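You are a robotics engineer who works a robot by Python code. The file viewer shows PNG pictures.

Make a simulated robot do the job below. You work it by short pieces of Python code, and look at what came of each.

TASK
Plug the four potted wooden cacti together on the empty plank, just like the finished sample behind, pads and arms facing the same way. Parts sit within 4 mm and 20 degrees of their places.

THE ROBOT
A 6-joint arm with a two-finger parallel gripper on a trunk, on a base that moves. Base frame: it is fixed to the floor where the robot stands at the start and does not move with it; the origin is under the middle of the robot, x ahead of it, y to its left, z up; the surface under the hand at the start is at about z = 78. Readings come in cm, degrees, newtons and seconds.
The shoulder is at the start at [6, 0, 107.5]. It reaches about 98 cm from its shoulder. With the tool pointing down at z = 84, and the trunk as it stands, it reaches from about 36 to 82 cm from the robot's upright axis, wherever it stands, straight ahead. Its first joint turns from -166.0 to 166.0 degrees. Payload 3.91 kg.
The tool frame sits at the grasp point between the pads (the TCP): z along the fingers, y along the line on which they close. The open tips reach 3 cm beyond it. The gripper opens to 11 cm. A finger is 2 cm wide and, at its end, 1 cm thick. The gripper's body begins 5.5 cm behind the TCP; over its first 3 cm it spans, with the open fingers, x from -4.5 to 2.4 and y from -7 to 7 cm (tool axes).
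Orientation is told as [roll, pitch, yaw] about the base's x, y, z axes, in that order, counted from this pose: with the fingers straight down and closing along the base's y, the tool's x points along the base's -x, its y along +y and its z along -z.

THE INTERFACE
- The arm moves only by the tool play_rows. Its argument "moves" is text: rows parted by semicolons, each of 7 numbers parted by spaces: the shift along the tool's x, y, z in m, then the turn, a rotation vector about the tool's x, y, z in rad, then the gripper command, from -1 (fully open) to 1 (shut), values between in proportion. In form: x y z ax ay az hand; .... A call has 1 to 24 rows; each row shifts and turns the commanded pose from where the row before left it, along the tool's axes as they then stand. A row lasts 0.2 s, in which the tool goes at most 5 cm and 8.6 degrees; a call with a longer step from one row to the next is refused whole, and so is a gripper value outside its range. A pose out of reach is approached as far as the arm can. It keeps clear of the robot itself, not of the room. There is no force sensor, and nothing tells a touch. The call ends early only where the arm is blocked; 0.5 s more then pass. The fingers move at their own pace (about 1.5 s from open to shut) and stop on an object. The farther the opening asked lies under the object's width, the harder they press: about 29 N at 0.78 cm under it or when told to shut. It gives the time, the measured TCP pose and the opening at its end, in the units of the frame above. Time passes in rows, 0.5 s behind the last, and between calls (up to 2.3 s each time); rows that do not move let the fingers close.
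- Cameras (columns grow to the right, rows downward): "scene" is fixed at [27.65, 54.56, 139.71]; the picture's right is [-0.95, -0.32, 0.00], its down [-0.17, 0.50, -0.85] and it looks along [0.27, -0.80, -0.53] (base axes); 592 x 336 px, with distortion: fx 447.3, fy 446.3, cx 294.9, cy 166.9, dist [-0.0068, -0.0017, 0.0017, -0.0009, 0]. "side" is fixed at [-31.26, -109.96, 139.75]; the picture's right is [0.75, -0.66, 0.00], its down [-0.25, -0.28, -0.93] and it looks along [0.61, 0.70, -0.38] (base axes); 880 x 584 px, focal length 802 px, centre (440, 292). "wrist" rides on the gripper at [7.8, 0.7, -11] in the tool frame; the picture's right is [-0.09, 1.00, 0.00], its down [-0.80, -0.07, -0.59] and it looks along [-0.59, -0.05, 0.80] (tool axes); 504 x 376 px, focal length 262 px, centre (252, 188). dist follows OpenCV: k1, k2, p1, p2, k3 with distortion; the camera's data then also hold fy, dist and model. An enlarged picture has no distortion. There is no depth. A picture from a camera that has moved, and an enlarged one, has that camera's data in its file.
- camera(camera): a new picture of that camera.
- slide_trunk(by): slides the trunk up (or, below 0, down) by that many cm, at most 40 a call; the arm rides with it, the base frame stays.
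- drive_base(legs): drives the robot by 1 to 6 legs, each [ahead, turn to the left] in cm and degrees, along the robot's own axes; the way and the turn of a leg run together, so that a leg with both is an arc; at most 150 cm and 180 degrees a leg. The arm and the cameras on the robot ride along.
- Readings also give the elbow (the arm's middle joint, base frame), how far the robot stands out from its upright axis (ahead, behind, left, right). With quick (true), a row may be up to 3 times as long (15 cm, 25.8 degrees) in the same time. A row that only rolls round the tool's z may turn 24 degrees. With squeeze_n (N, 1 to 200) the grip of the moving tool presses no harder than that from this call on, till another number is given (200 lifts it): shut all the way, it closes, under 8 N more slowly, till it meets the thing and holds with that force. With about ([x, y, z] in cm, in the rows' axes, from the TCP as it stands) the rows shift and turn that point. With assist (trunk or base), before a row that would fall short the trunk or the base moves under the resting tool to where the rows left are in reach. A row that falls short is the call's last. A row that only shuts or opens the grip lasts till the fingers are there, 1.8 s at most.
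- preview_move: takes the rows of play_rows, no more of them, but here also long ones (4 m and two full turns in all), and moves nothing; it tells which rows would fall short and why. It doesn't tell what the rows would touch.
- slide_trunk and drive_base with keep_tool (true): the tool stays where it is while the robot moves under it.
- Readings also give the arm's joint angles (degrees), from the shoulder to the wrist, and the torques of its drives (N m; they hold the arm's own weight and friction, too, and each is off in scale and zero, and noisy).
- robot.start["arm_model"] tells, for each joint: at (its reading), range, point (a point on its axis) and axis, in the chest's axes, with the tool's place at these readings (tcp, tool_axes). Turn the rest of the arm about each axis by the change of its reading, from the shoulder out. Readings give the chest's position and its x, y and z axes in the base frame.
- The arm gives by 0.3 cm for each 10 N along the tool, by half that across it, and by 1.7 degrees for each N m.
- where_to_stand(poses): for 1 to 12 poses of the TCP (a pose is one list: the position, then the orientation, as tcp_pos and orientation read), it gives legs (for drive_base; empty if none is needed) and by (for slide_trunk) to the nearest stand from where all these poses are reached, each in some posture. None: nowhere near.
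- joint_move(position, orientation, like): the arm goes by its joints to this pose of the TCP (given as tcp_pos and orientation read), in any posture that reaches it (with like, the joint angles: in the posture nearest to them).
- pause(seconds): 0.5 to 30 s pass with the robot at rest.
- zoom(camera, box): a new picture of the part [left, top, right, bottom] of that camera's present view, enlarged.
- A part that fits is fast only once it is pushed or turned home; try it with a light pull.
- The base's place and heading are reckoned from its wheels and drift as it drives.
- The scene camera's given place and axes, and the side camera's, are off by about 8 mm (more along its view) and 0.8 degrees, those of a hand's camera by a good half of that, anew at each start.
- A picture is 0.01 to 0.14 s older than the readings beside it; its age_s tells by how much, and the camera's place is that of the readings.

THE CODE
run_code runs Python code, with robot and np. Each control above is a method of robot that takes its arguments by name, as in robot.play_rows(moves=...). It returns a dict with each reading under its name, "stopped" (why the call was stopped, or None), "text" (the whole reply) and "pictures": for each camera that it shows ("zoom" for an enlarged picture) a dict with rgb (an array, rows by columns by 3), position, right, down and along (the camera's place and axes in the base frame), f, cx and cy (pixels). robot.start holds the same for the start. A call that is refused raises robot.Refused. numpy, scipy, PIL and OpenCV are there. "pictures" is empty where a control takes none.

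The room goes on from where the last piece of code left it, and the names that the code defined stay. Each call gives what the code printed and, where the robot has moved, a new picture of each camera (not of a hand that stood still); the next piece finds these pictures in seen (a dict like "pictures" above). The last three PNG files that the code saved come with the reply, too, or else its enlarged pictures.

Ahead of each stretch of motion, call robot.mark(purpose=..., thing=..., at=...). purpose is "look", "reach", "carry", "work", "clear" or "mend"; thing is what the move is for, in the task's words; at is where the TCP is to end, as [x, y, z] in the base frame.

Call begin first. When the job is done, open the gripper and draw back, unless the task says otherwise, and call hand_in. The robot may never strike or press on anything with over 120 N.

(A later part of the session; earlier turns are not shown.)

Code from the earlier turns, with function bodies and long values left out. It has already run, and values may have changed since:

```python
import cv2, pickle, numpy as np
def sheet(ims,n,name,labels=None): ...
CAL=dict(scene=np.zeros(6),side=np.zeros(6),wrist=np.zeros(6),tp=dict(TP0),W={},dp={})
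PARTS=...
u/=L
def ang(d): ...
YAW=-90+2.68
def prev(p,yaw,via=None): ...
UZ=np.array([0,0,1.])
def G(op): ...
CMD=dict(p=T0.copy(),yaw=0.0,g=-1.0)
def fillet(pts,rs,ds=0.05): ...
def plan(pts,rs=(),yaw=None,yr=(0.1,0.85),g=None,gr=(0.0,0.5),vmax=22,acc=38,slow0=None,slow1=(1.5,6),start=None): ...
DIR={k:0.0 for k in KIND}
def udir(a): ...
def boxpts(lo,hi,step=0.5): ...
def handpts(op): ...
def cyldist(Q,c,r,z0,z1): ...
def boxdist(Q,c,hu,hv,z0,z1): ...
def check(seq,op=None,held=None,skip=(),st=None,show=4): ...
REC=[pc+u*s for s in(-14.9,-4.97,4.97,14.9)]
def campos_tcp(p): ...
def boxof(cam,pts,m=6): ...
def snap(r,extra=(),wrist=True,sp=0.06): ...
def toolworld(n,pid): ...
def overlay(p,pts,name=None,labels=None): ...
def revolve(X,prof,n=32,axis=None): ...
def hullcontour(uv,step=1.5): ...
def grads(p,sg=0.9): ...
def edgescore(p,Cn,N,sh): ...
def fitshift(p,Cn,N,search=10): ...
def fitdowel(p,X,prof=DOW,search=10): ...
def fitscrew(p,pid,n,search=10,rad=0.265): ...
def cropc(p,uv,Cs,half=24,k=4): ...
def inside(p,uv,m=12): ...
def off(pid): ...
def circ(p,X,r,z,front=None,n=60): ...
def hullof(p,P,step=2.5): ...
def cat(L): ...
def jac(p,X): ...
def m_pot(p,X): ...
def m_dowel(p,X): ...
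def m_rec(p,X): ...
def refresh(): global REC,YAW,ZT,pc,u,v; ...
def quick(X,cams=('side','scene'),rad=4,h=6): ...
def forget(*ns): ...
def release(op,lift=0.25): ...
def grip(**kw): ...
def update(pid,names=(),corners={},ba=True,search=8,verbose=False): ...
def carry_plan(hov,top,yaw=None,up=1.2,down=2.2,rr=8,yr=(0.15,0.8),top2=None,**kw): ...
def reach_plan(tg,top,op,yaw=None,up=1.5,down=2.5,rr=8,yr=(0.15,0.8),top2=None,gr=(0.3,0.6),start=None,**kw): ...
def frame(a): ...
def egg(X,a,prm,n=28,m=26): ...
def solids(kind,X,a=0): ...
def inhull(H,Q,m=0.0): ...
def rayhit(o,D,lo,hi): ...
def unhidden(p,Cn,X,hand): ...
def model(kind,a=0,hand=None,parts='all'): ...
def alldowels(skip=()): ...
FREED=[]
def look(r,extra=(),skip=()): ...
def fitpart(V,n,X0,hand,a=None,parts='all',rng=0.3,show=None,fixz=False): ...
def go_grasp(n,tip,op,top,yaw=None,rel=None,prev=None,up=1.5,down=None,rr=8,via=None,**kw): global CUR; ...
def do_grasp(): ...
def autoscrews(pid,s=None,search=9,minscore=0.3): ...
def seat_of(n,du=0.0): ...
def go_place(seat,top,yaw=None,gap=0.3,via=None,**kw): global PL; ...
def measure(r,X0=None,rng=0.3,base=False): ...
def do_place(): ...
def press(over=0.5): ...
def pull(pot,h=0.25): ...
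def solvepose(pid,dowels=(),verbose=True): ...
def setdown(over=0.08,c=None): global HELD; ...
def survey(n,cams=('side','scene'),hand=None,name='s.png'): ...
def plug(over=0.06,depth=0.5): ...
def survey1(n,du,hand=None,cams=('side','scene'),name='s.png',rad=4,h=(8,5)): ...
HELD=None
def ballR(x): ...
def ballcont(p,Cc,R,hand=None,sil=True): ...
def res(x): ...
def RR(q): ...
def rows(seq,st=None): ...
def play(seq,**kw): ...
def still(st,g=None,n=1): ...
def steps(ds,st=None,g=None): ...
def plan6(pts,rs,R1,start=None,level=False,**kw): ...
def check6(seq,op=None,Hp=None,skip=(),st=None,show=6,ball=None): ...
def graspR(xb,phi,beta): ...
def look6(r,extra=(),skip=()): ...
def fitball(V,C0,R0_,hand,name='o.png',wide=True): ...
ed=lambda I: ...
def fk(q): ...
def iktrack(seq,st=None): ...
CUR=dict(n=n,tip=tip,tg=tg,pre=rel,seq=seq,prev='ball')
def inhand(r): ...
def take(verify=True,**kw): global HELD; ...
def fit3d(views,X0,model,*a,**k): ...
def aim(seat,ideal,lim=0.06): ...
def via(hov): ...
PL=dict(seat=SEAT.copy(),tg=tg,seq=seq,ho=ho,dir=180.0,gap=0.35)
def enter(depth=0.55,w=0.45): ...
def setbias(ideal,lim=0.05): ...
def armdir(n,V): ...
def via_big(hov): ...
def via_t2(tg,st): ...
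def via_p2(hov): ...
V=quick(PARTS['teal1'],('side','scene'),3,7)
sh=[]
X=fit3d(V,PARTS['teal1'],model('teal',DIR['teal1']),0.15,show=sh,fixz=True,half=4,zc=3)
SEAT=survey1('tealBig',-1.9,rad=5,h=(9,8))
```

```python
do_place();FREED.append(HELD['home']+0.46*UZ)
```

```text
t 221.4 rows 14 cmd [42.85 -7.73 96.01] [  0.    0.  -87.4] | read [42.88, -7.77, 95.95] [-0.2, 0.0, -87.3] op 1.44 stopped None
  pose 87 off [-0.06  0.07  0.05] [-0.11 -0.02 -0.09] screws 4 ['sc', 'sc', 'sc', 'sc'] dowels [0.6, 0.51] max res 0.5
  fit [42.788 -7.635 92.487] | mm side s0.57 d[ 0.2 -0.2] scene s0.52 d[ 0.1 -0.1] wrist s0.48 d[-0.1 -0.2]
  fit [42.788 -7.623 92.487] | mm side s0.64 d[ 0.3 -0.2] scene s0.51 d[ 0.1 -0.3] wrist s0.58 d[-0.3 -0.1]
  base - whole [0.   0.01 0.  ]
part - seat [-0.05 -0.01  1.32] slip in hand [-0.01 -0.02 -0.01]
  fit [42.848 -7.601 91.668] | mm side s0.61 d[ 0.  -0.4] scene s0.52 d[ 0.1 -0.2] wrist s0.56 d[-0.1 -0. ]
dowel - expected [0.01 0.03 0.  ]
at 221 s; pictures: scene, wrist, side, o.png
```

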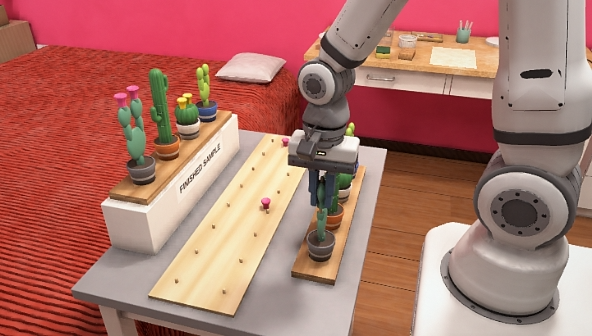

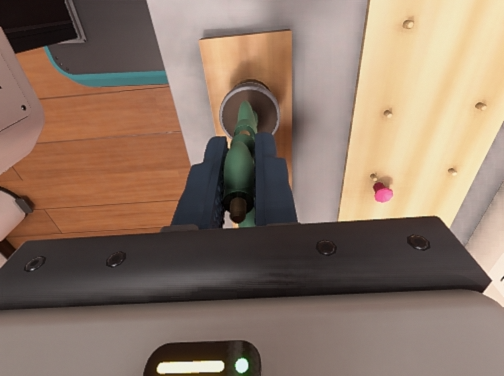

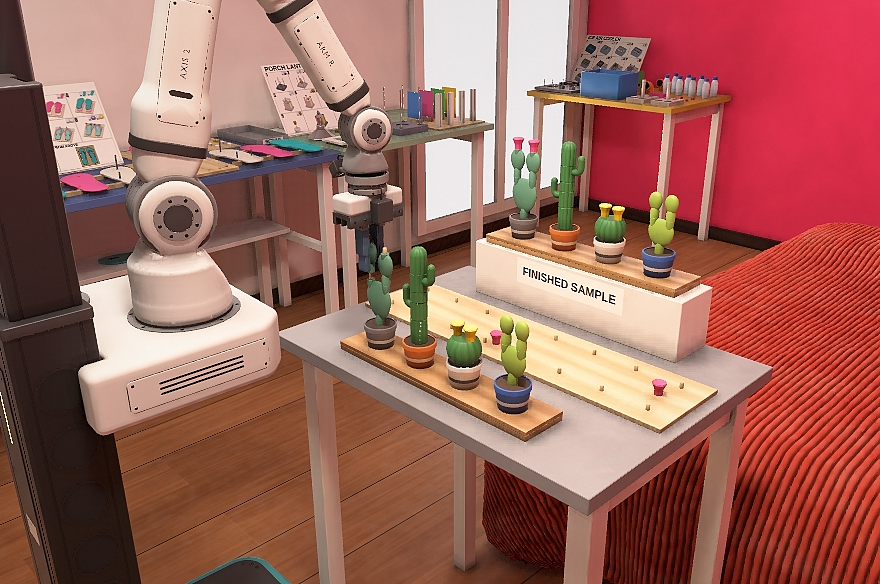

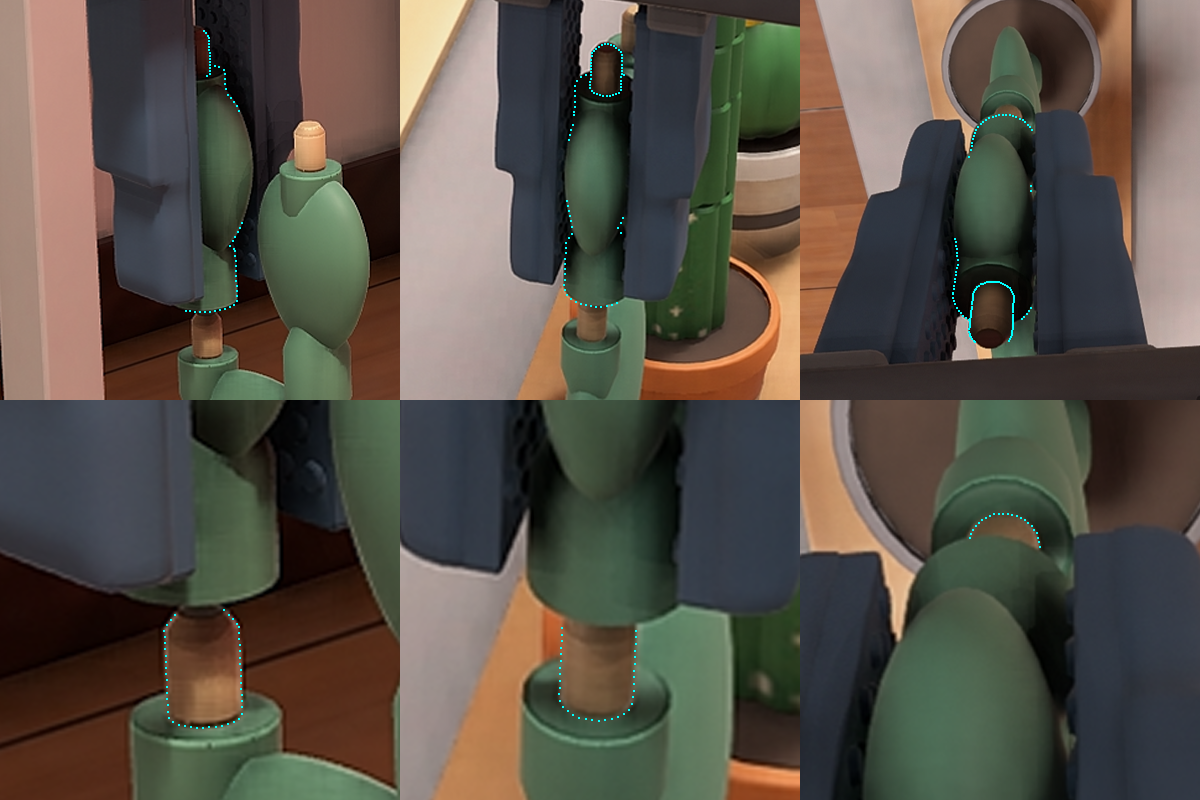

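```python
setbias(REC[0]-u*1.885,0.04);plug(over=0.04)
```

```text
bias [0.04 0.01 0.  ] seat - ideal [-0.13 -0.05]
correct [ 0.05  0.02 -0.  ]
t 222.3 rows 3 cmd [42.9  -7.71 95.21] [  0.    0.  -87.4] | read [43.01, -7.92, 95.12] [-0.2, 0.0, -87.3] op 1.44 stopped None
  pose 88 off [0.02 0.02 0.01] [-0.09 -0.06 -0.07] screws 4 ['sc', 'sc', 'sc', 'sc'] dowels [0.6, 0.53, 0.44] max res 0.6
  fit [42.927 -7.679 91.638] | mm side s0.52 d[ 0.2 -0.1] scene s0.53 d[ 0.  -0.1] wrist s0.46 d[-0.1 -0.2]
part - seat [ 0.09 -0.05  0.47] slip in hand [-0.01 -0.03 -0.02]
t 223.2 rows 2 cmd [42.9  -7.71 94.69] [  0.    0.  -87.4] | read [42.97, -7.91, 94.69] [-0.2, 0.0, -87.3] op 1.44 stopped None
  pose 89 off [-0.04  0.02  0.05] [-0.04 -0.05 -0.07] screws 4 ['sc', 'sc', 'sc', 'sc'] dowels [0.6, 0.52, 0.44] max res 0.6
  fit [42.867 -7.716 91.18 ] | mm side s0.50 d[ 0.1 -0.1] scene s0.46 d[-0.1  0. ] wrist s0.40 d[-0.2 -0.7]
SET: part - seat [ 0.03 -0.09  0.01]
at 223 s; pictures: scene, wrist, side, o.png
```

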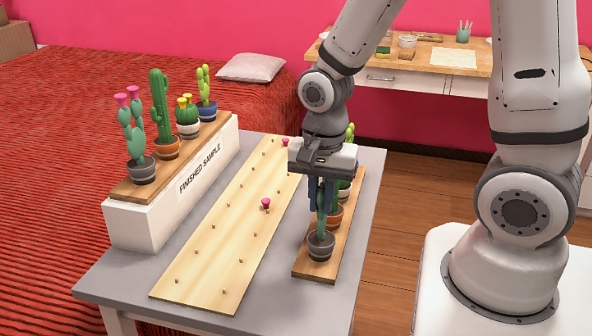

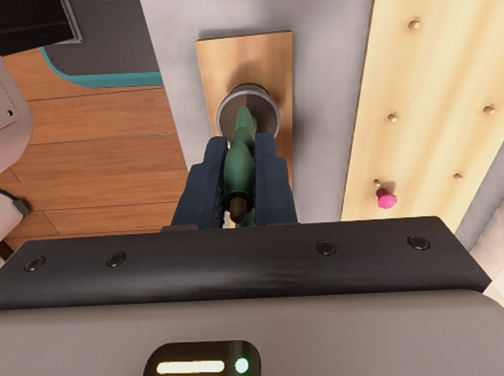

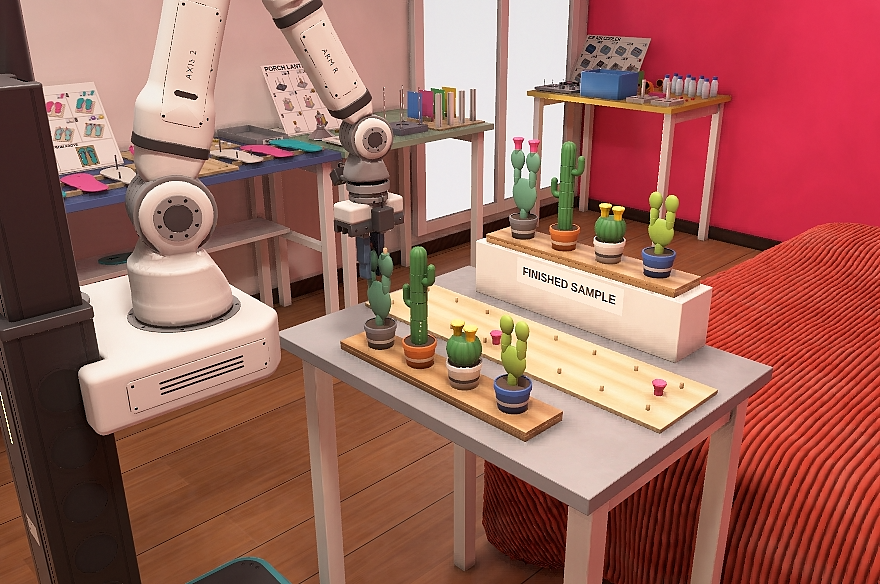

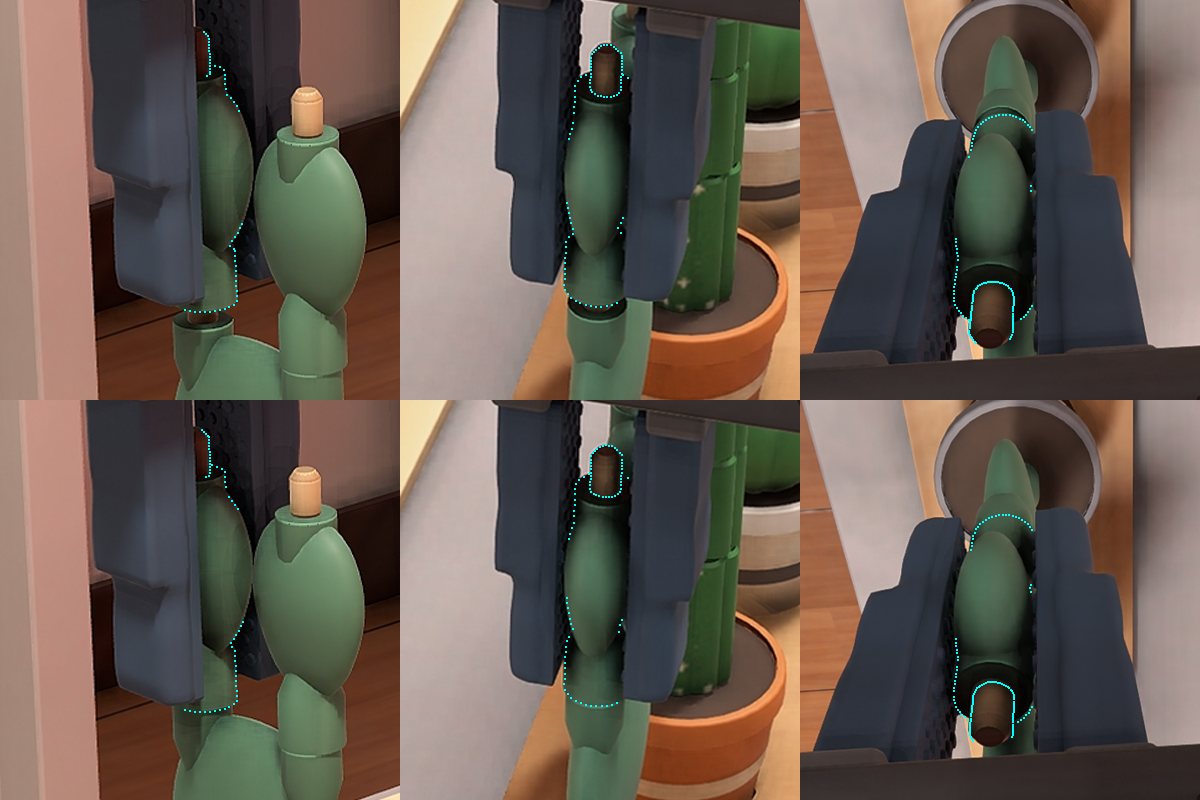

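```python
sh=[]
for n_ in('pink1','pink2'):
    V=quick(PARTS[n_],('side','scene'),2.5,3)
    X=fit3d(V,PARTS[n_],model('fl',0),0.15,show=sh,fixz=True,half=2.2,zc=1.1);print(n_,X-PARTS[n_])
sheet(sh,4,'o.png')
def via_f2(tg,st):
    a=st['p'].copy();a[2]=103.8;m=np.array([53.5,-14.5,101.0]);b=np.array([tg[0],tg[1],89.5])
    return plan([a,m,b,tg],[(2.6,3.5),(6,10),(8,3.6)],yaw=YAW,g=G(3.8),gr=(0.3,0.6),start=st,slow1=(2.0,5.5))
go_grasp('pink2',0.75,3.8,0,rel=3.1,prev='teal1',via=via_f2)
print([q['p'].round(1).tolist() for q in CUR['seq']])
```

```text
fit [ 59.105 -21.364  78.76 ] | mm side s0.66 d[0.  0.1] scene s0.68 d[-0. -0.]
pink1 [0.         0.02142857 0.        ]
  fit [ 64.668 -50.787  78.76 ] | mm side s0.70 d[-0.  0.] scene s0.73 d[-0.1  0.2]
pink2 [0. 0. 0.]
20 rows; clear: [('hand-teal1', 0.76, 2), ('hand-pink2', 0.77, 19), ('hand-tealBig', 1.11, 0), ('hand-teal2', 1.54, 0)]
[[42.9, -7.7, 95.5], [42.9, -7.7, 97.8], [42.9, -7.7, 101.1], [43.6, -8.2, 103.0], [45.8, -9.6, 103.0], [49.2, -11.8, 102.1], [52.1, -14.8, 101.0], [54.3, -18.4, 99.8], [55.9, -22.3, 98.5], [57.1, -26.3, 97.3], [58.3, -30.3, 96.0], [59.6, -34.3, 94.8], [60.8, -38.3, 93.5], [62.0, -42.3, 92.2], [63.2, -46.2, 90.8], [64.3, -49.6, 88.6], [64.7, -50.9, 86.0], [64.7, -50.9, 84.3], [64.7, -50.9, 83.2], [64.7, -50.9, 82.5]]
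at 223 s; pictures: scene, wrist, side, o.png
```

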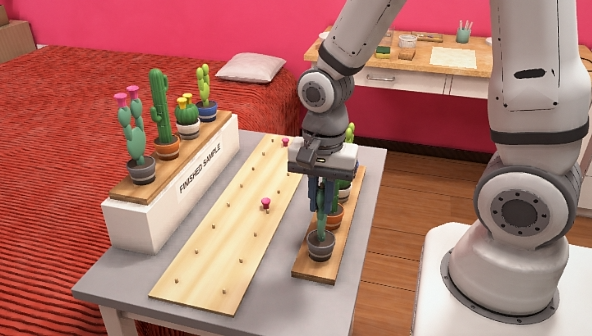

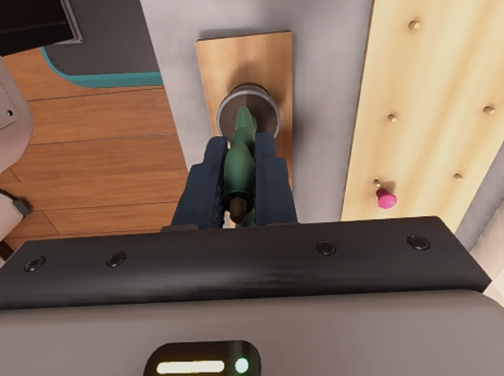

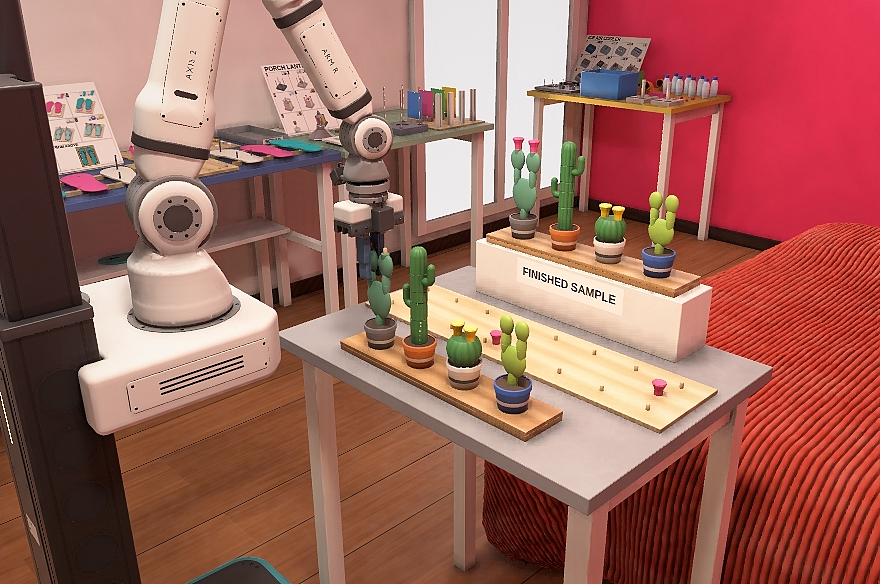

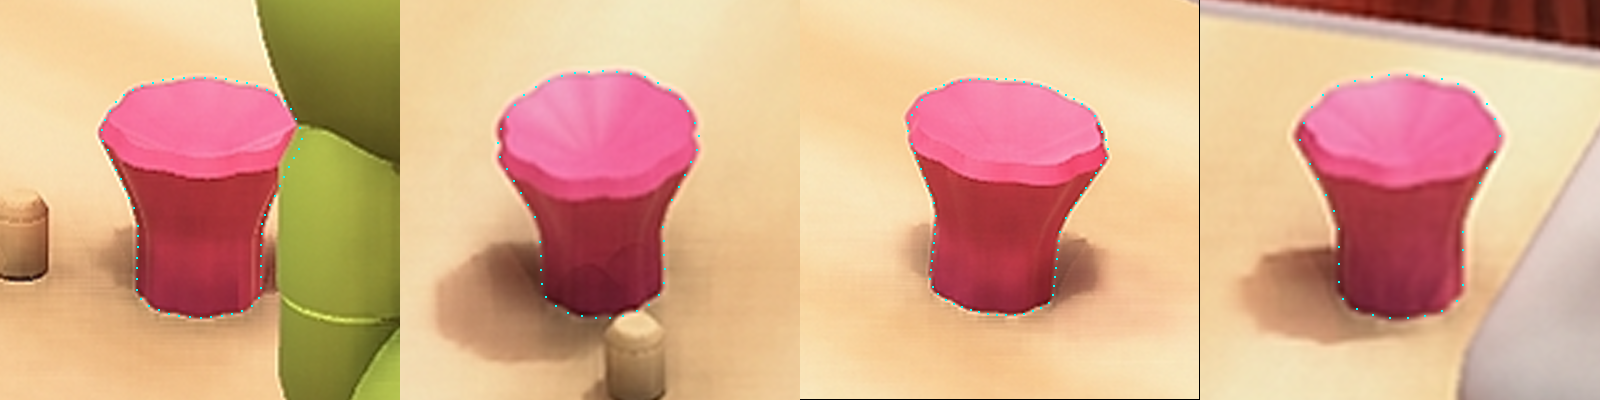

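```python
do_grasp();survey('teal2',name='p.png');survey('teal1',name='s.png')
print(PARTS['teal2']-(REC[0]+u*1.9),PARTS['teal1']-(REC[0]-u*1.9))
```

```text
t 223.8 rows 1 cmd [42.9  -7.71 94.69] [  0.    0.  -87.4] | read [42.98, -7.91, 94.67] [-0.2, 0.0, -87.3] op 3.13 stopped None
t 228.1 rows 20 cmd [ 64.66 -50.86  82.49] [  0.    0.  -87.4] | read [64.84, -50.88, 82.34] [-0.1, -0.1, -87.4] op 3.74 stopped None
  pose 90 off [ 0.01  0.04 -0.09] [-0.03 -0.    0.01] screws 4 ['sc', 'sc', 'sc', 'sc'] dowels [0.5] max res 0.3
  fit [ 64.68  -50.775  78.76 ] | mm side s0.59 d[0.1 0.1] scene s0.72 d[0.1 0.3] wrist s0.51 d[-0.1 -0. ]
part moved [0.01 0.01 0.  ] part - hand: along tool x,y [0.03 0.  ] z -3.64
  fit [ 43.051 -11.414  97.068] | mm side s0.65 d[-0.  0.] scene s0.65 d[0.1 0. ]
survey teal2 moved [0.   0.01 0.  ] 
  fit [42.884 -7.642 97.068] | mm side s0.74 d[-0.   0.1] scene s0.65 d[-0. -0.]
survey teal1 moved [ 0.05 -0.01  0.  ] 
[-0.08547328 -0.05132137 12.22801666] [-0.07901998 -0.0755801  12.22801666]
at 228 s; pictures: scene, wrist, side, o.png, p.png, s.png
```

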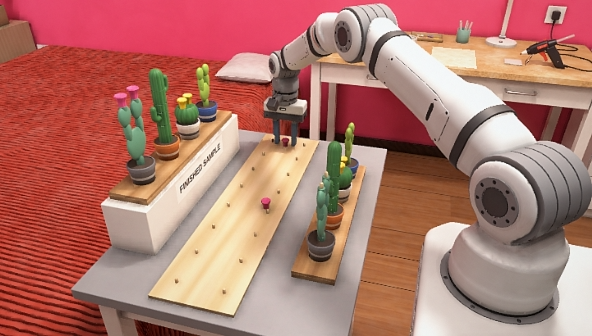

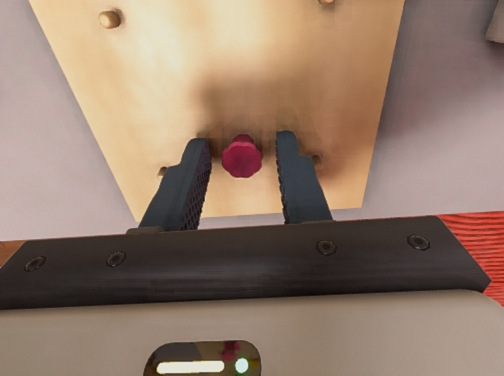

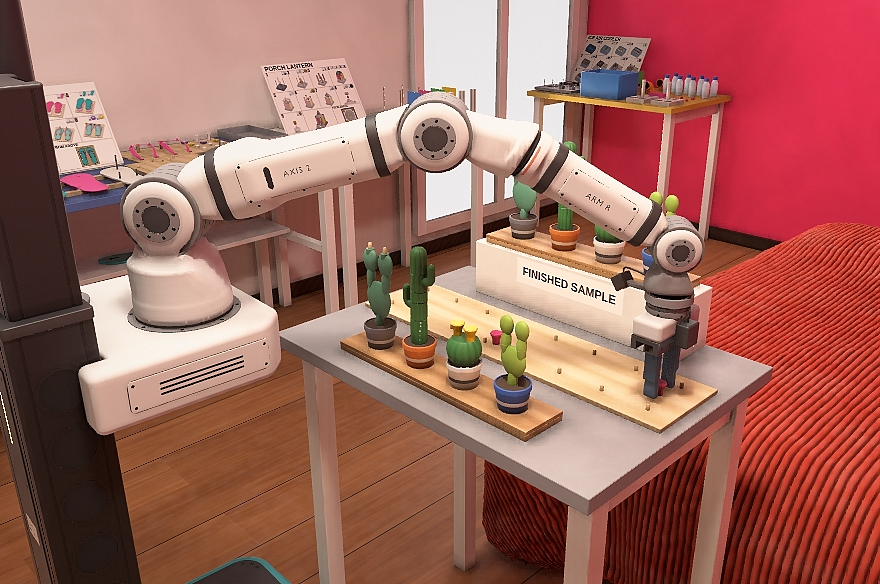

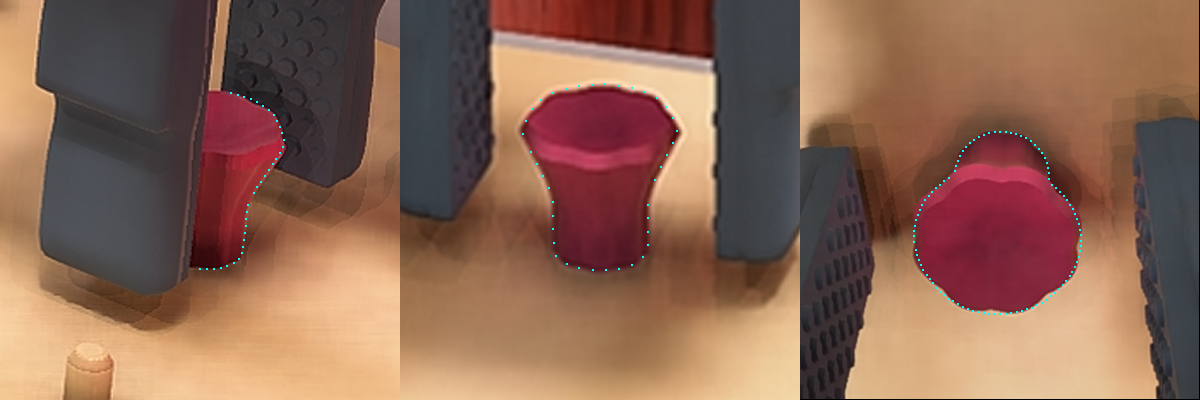

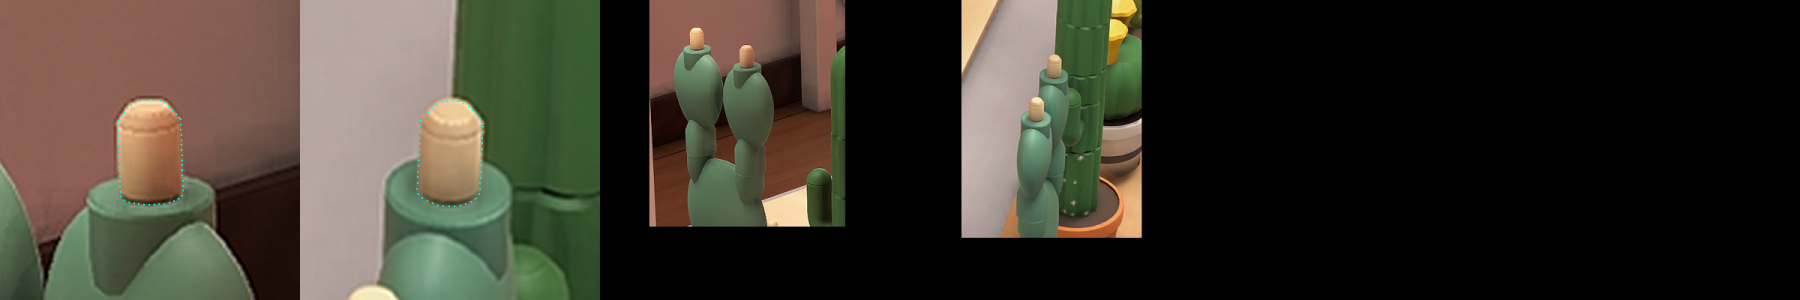

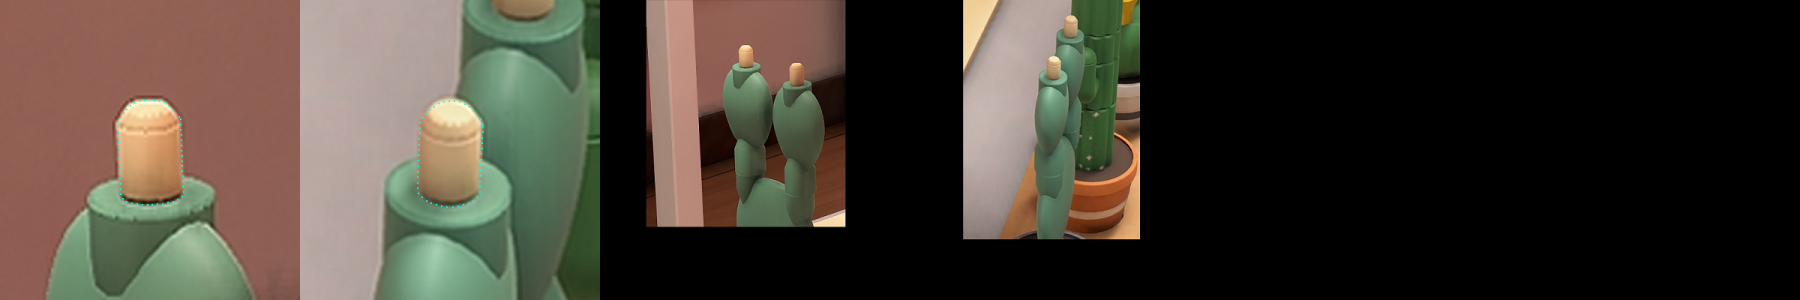

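```python
take(squeeze_n=10)
def via_pf2(hov):
    st=dict(CMD,g=1.0);a=CMD['p'].copy();a[2]=90.0
    m=np.array([54.0,-16.0,104.0]);b=np.array([hov[0],hov[1],105.5])
    return plan([a,m,b,hov],[(5.5,7),(12,6),(4.0,2.0)],yaw=CMD['yaw'],slow0=(1.2,6),slow1=(2.0,4.5),start=st,g=1.0)
go_place(aim(seat_of('teal2'),REC[0]+u*1.9,0.03),0,via=via_pf2);PL['seat']=seat_of('teal2')
print([q['p'].round(1).tolist() for q in PL['seq']])
```

```text
t 229.8 rows 1 cmd [ 64.66 -50.86  82.49] [  0.    0.  -87.4] | read [64.89, -50.84, 82.32] [0.0, 0.0, -87.3] op 2.15 stopped None
  pose 91 off [ 0.02  0.08 -0.14] [-0.09 -0.05 -0.  ] screws 4 ['sc', 'sc', 'sc', 'sc'] dowels [0.51, 0.59] max res 0.6
  fit [ 64.68  -50.799  78.739] | mm side s0.59 d[ 0.1 -0.1] scene s0.61 d[-0.   0.1] wrist s0.53 d[-0. -0.]
in hand [-0.   -0.02 -3.61] expected [-0.    0.03 -3.64]
19 rows; clear: [('part-teal2', 0.41, 18), ('hand-teal2', 1.14, 18), ('part-teal1', 2.23, 18), ('hand-teal1', 2.7, 18), ('hand-cap', 4.42, 13)]
[[64.7, -50.9, 83.2], [64.7, -50.9, 84.7], [64.5, -50.4, 87.3], [63.8, -48.1, 90.5], [62.7, -44.6, 92.5], [61.6, -40.8, 94.0], [60.4, -37.0, 95.6], [59.3, -33.2, 97.1], [58.1, -29.4, 98.6], [56.9, -25.7, 100.1], [55.5, -22.0, 101.6], [53.7, -18.4, 103.0], [51.1, -15.3, 104.2], [47.5, -13.3, 104.9], [44.5, -12.0, 105.0], [43.1, -11.5, 104.0], [43.1, -11.4, 103.0], [43.1, -11.4, 102.1], [43.1, -11.4, 101.5]]
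at 230 s; pictures: scene, wrist, side, o.png, p.png
```

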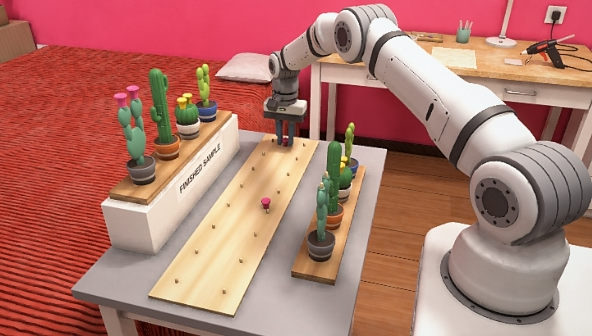

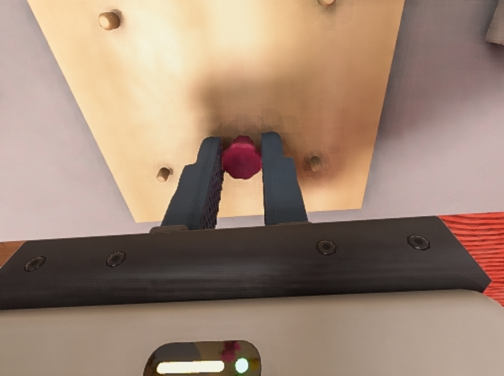

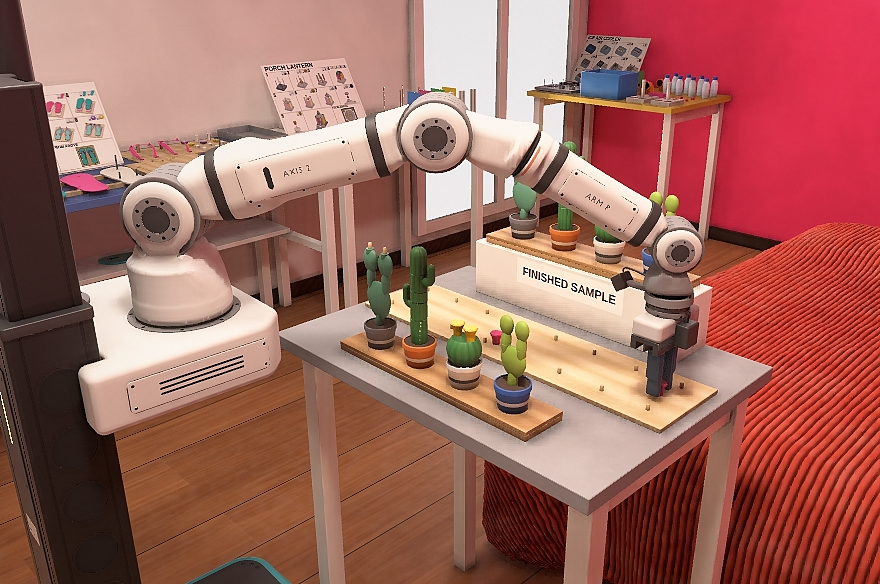

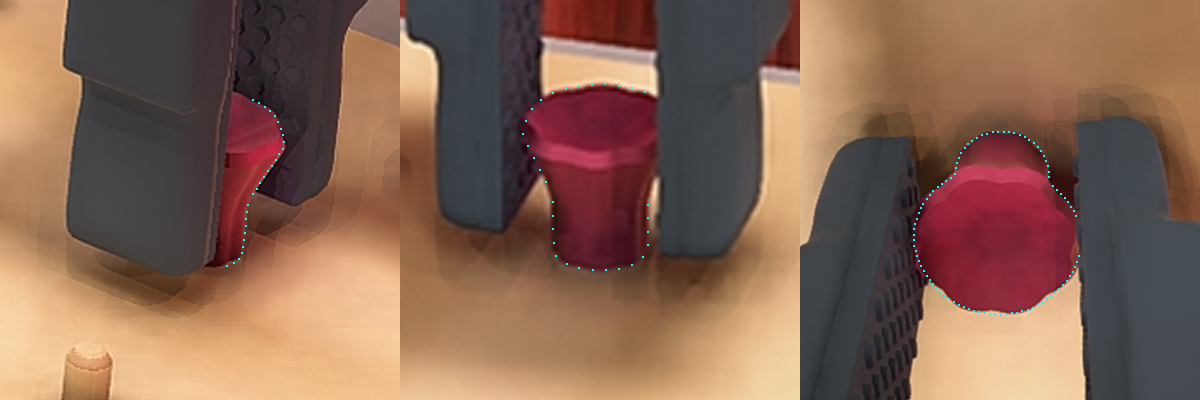

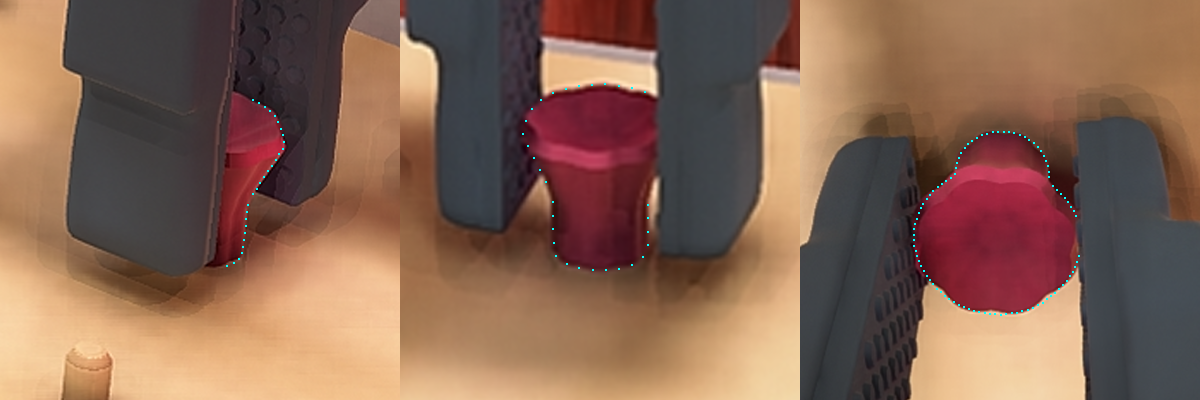

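```python
do_place()
```

```text
t 233.9 rows 19 cmd [ 43.07 -11.45 101.46] [  0.    0.  -87.4] | read [43.16, -11.58, 101.47] [-0.1, 0.3, -87.2] op 2.15 stopped None
  pose 92 off [ 0.03 -0.04  0.21] [-0.09  0.13 -0.01] screws 4 ['sc', 'sc', 'sc', 'sc'] dowels [0.46, 0.53, 0.54, 0.47, 0.65] max res 0.5
  fit [ 43.097 -11.526  98.015] | mm side s0.65 d[-0.   0.1] scene s0.66 d[ 0.  -0.3] wrist s0.50 d[0. 0.]
  fit [ 43.097 -11.526  98.015] | mm side s0.61 d[-0.   0.1] scene s0.69 d[ 0.  -0.3] wrist s0.57 d[-0.  -0.1]
  base - whole [0. 0. 0.]
part - seat [ 0.05 -0.11  1.45] slip in hand [ 0.   -0.02 -0.04]
  fit [ 43.051 -11.414  97.068] | mm side s0.61 d[-0.1  0.2] scene s0.59 d[ 0.1 -0.4] wrist s0.50 d[-0.   0.1]
dowel - expected [0. 0. 0.]
at 234 s; pictures: scene, wrist, side, o.png
```

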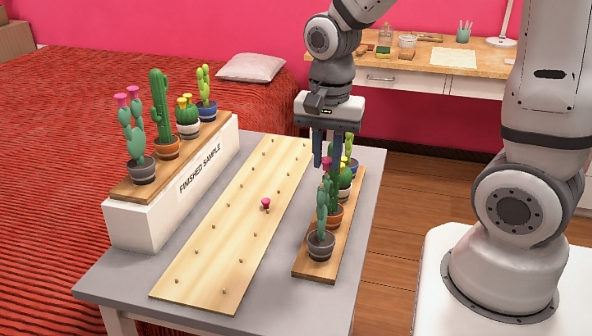

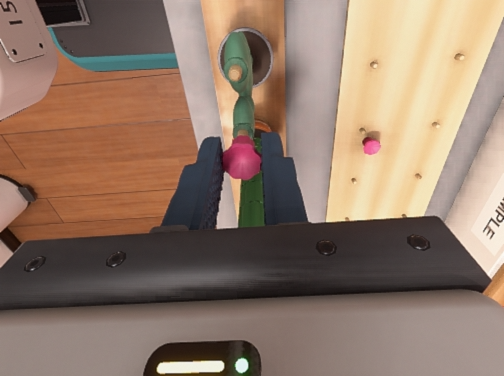

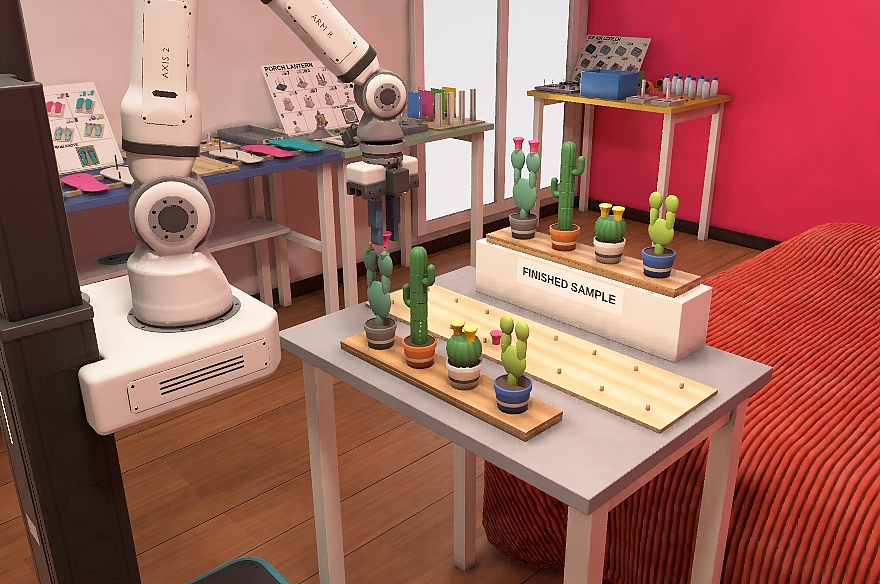

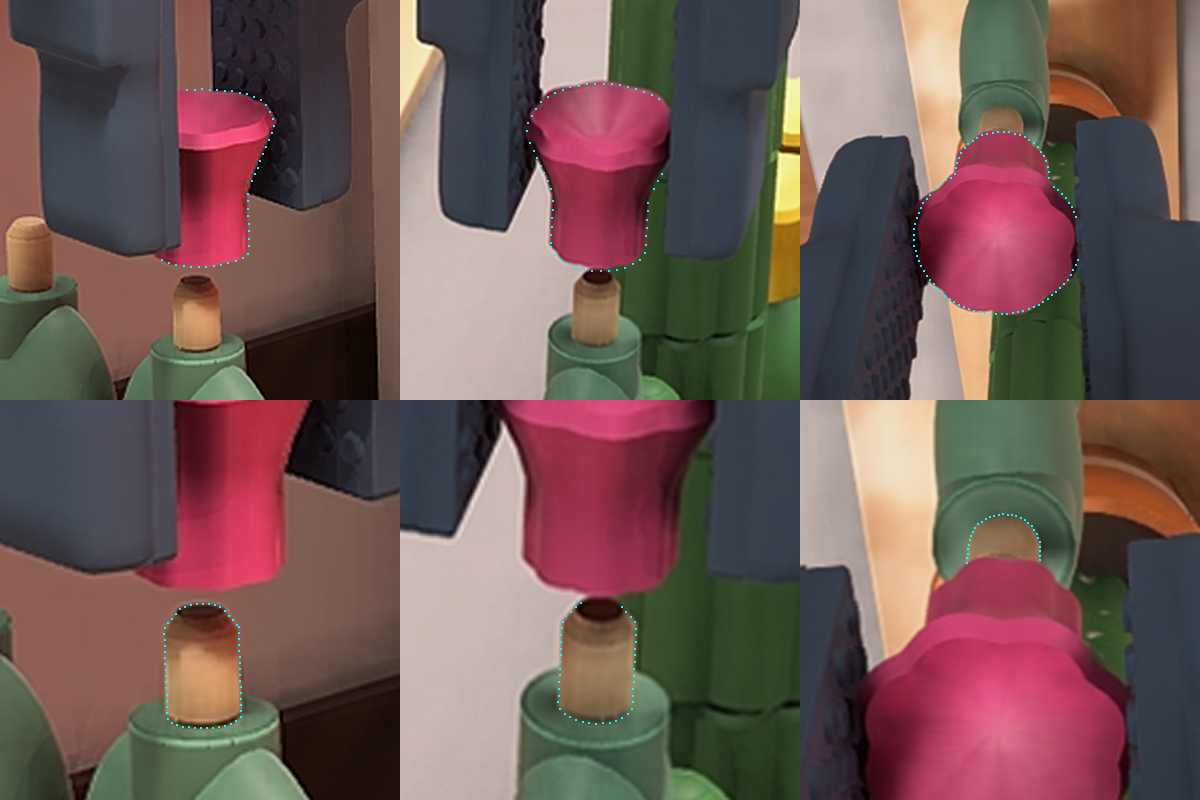

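```python
setbias(REC[0]+u*1.9,0.03);plug(over=0.04)
```

```text
bias [0.03 0.02 0.  ] seat - ideal [-0.09 -0.05]
correct [-0.01  0.08 -0.  ]
t 235.0 rows 3 cmd [ 43.06 -11.37 100.65] [  0.    0.  -87.4] | read [43.06, -11.46, 100.66] [-0.1, 0.3, -87.2] op 2.15 stopped None
  pose 93 off [-0.11 -0.01  0.02] [-0.05  0.12 -0.03] screws 4 ['sc', 'sc', 'sc', 'sc'] dowels [0.43, 0.5, 0.52, 0.47, 0.64] max res 1.0
  fit [ 42.948 -11.383  97.062] | mm side s0.68 d[0. 0.] scene s0.65 d[0. 0.] wrist s0.51 d[ 0.1 -0. ]
part - seat [-0.1   0.03  0.49] slip in hand [0.   0.01 0.01]
t 235.7 rows 2 cmd [ 43.06 -11.37 100.11] [  0.    0.  -87.4] | read [43.03, -11.53, 100.15] [-0.1, 0.3, -87.2] op 2.15 stopped None
  pose 94 off [-0.08  0.01  0.06] [-0.08  0.12  0.01] screws 4 ['sc', 'sc', 'sc', 'sc'] dowels [0.44, 0.52, 0.54, 0.44, 0.64] max res 0.8
  fit [ 42.978 -11.371  96.568] | mm side s0.67 d[-0.  0.] scene s0.63 d[0.1 0. ] wrist s0.49 d[0.1 0. ]
SET: part - seat [-0.07  0.04  0.  ]
at 236 s; pictures: scene, wrist, side, o.png
```

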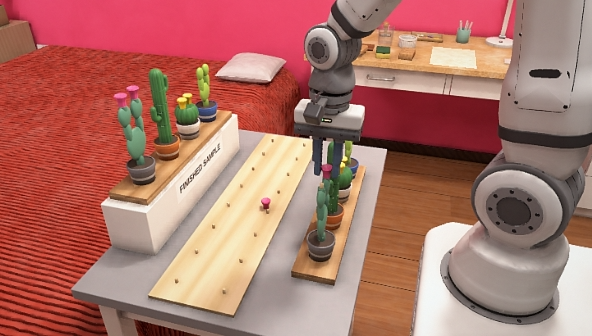

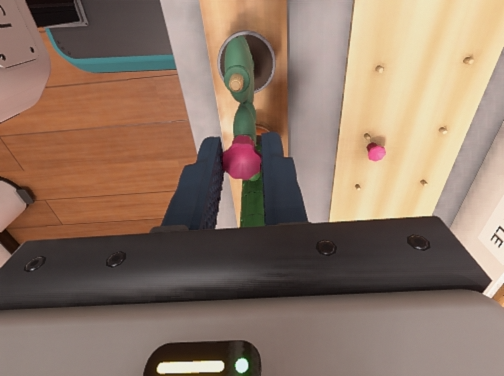

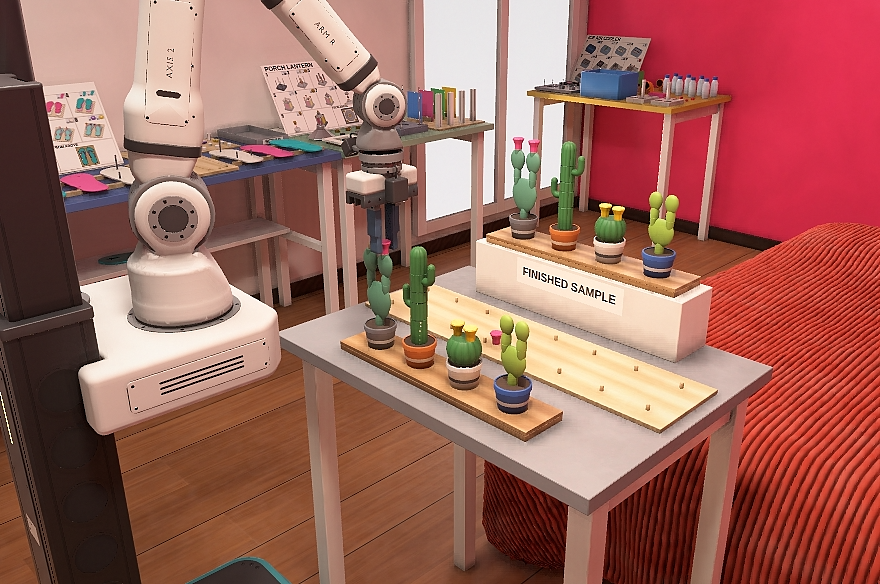

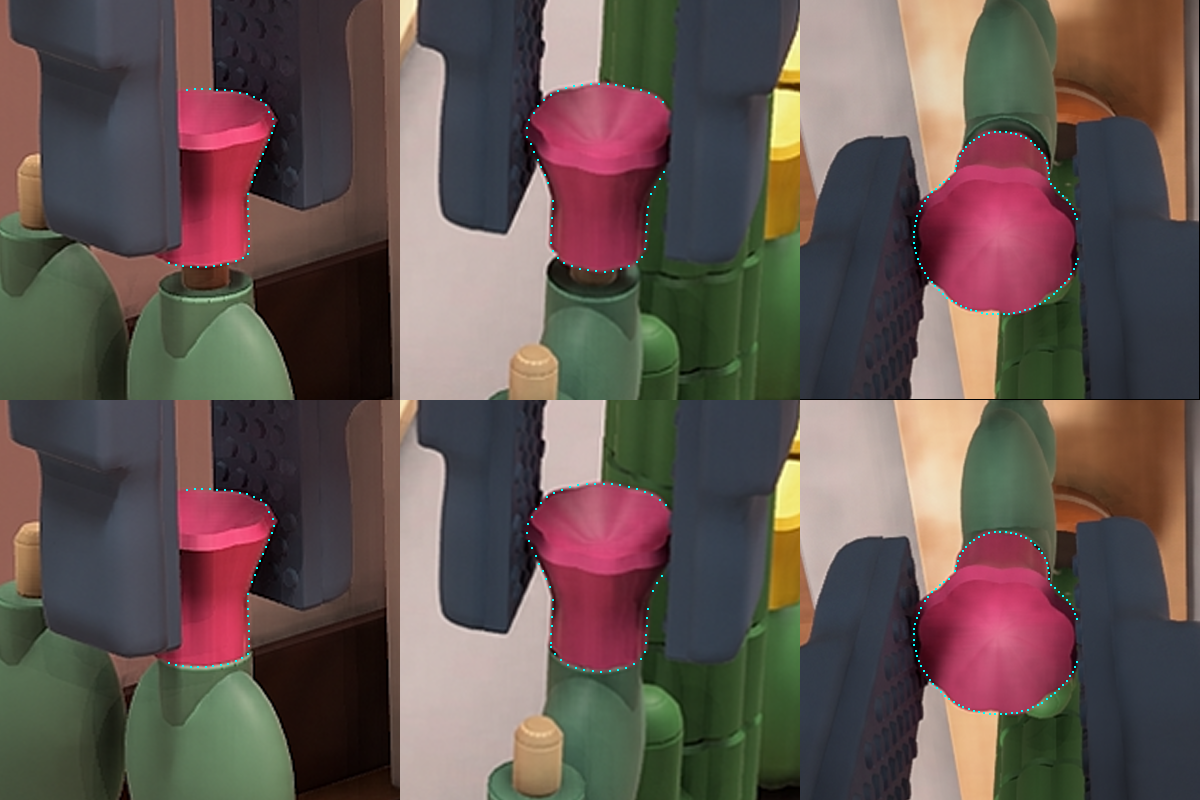

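```python
PARTS['pink1']=PARTS['pink1']+[0,0.02,0]
print([np.round(f-PARTS['pink1'],1).tolist() for f in FREED if np.linalg.norm(f-PARTS['pink1'])<9])
def via_f1(tg,st):
    a=st['p'].copy();a[2]=104.6;m=np.array([52.0,-15.5,101.5]);b=np.array([tg[0],tg[1],93.0])
    return plan([a,m,b,tg],[(2.4,3.5),(5,5),(6,6.5)],yaw=YAW,g=G(3.8),gr=(0.3,0.6),start=st,slow1=(2.0,5.5))
go_grasp('pink1',0.7,3.8,0,rel=3.8,prev='pink2',via=via_f1);check(CUR['seq'],show=9)
print([q['p'].round(1).tolist() for q in CUR['seq']])
```

```text
[]
13 rows; clear: [('hand-pink2', 0.74, 1), ('hand-pink1', 0.77, 12), ('hand-e3', 0.9, 12), ('hand-teal2', 1.42, 0)]
13 rows; clear: [('hand-pink2', 0.74, 1), ('hand-pink1', 0.77, 12), ('hand-e3', 0.9, 12), ('hand-teal2', 1.42, 0), ('hand-teal1', 2.23, 0), ('hand-cap', 3.38, 4), ('hand-e4', 5.09, 12), ('hand-armB', 5.11, 4), ('hand-tealBig', 5.42, 0)]
[[43.1, -11.4, 100.9], [43.2, -11.4, 102.9], [44.5, -12.0, 103.9], [47.2, -13.3, 103.2], [50.7, -15.0, 101.6], [53.7, -17.0, 99.3], [56.2, -19.0, 96.4], [58.1, -20.6, 92.9], [59.0, -21.3, 88.9], [59.1, -21.4, 85.8], [59.1, -21.4, 84.2], [59.1, -21.4, 83.2], [59.1, -21.4, 82.4]]
at 236 s; pictures: scene, wrist, side
```

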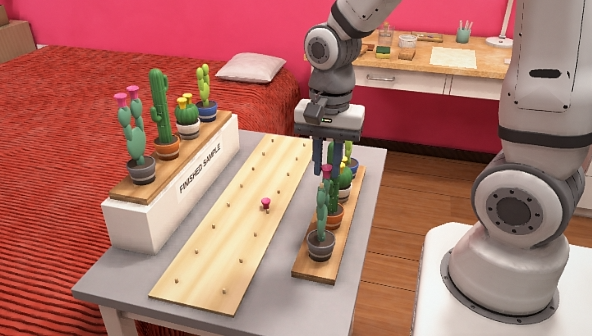

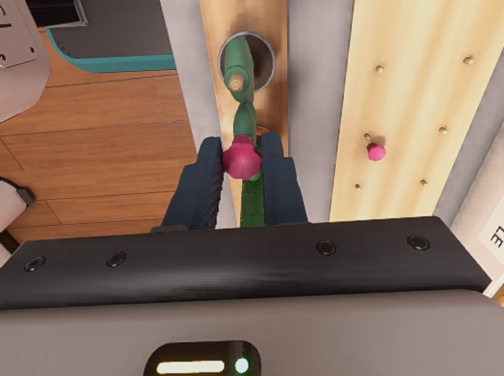

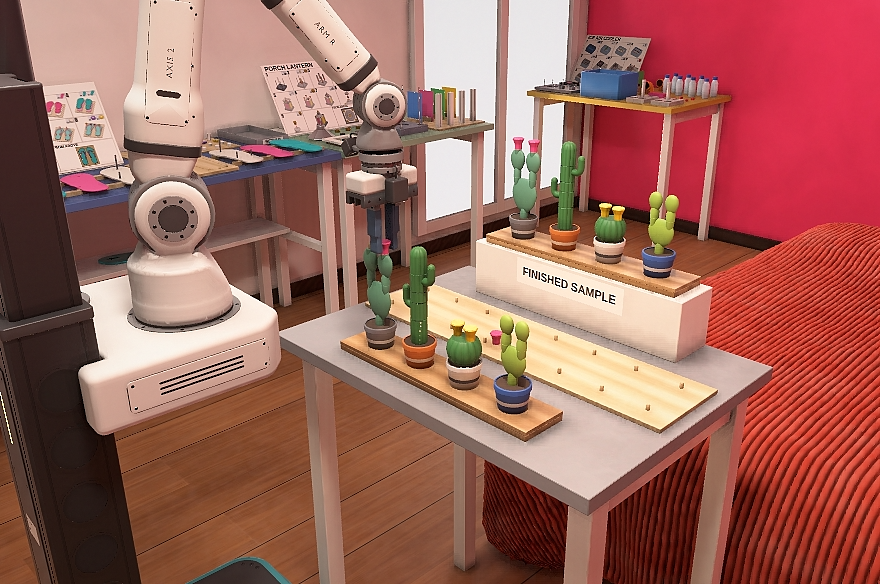

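```python
check(CUR['seq'][-1:],op=2.15,skip=['pink1'],st=CUR['seq'][-2]);print(CAL['W']['e3']-PARTS['pink1'])
do_grasp();survey('teal1',name='s.png');print(PARTS['teal1']-(REC[0]-u*1.9))
V=quick(PARTS['pink2'],('side','scene'),2.5,3);sh=[]
X=fit3d(V,PARTS['pink2'],model('fl',0),0.2,show=sh,half=2.4,zc=1.0);print('pink2',X-(REC[0]+u*1.9));PARTS['pink2']=X;sheet(sh,4,'p.png')
```

```text
1 rows; clear: [('hand-e3', 0.5, 0), ('hand-e4', 5.02, 0), ('hand-short', 7.09, 0), ('hand-armA', 7.11, 0)]
[-1.07243957  1.72835199  0.45927244]
t 236.6 rows 1 cmd [ 43.06 -11.37 100.11] [  0.    0.  -87.4] | read [43.0, -11.54, 100.13] [-0.1, 0.3, -87.2] op 3.82 stopped None
t 239.7 rows 13 cmd [ 59.1  -21.44  82.44] [  0.    0.  -87.4] | read [59.11, -21.41, 82.25] [-0.1, 0.3, -87.2] op 3.82 stopped None
  pose 95 off [-0.05  0.11 -0.11] [-0.02  0.11 -0.02] screws 3 ['sc', 'sc', 'sc'] dowels [] max res 0.2
  fit [ 59.115 -21.365  78.76 ] | mm side s0.57 d[-0.6  0.1] scene s0.68 d[0. 0.] wrist s0.51 d[ 0.1 -0. ]
part moved [0.01 0.   0.  ] part - hand: along tool x,y [-0.05  0.06] z -3.57
  fit [42.884 -7.642 97.068] | mm side s0.73 d[-0.  0.] scene s0.66 d[-0.1 -0. ]
survey teal1 moved [0. 0. 0.] 
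[-0.07901998 -0.0755801  12.22801666]
  fit [ 43.006 -11.385  96.556] | mm side s0.65 d[-0.   0.1] scene s0.69 d[-0.  -0.1]
pink2 [-0.13061614 -0.02274994 17.61601666]
at 240 s; pictures: scene, wrist, side, o.png, s.png, p.png
```

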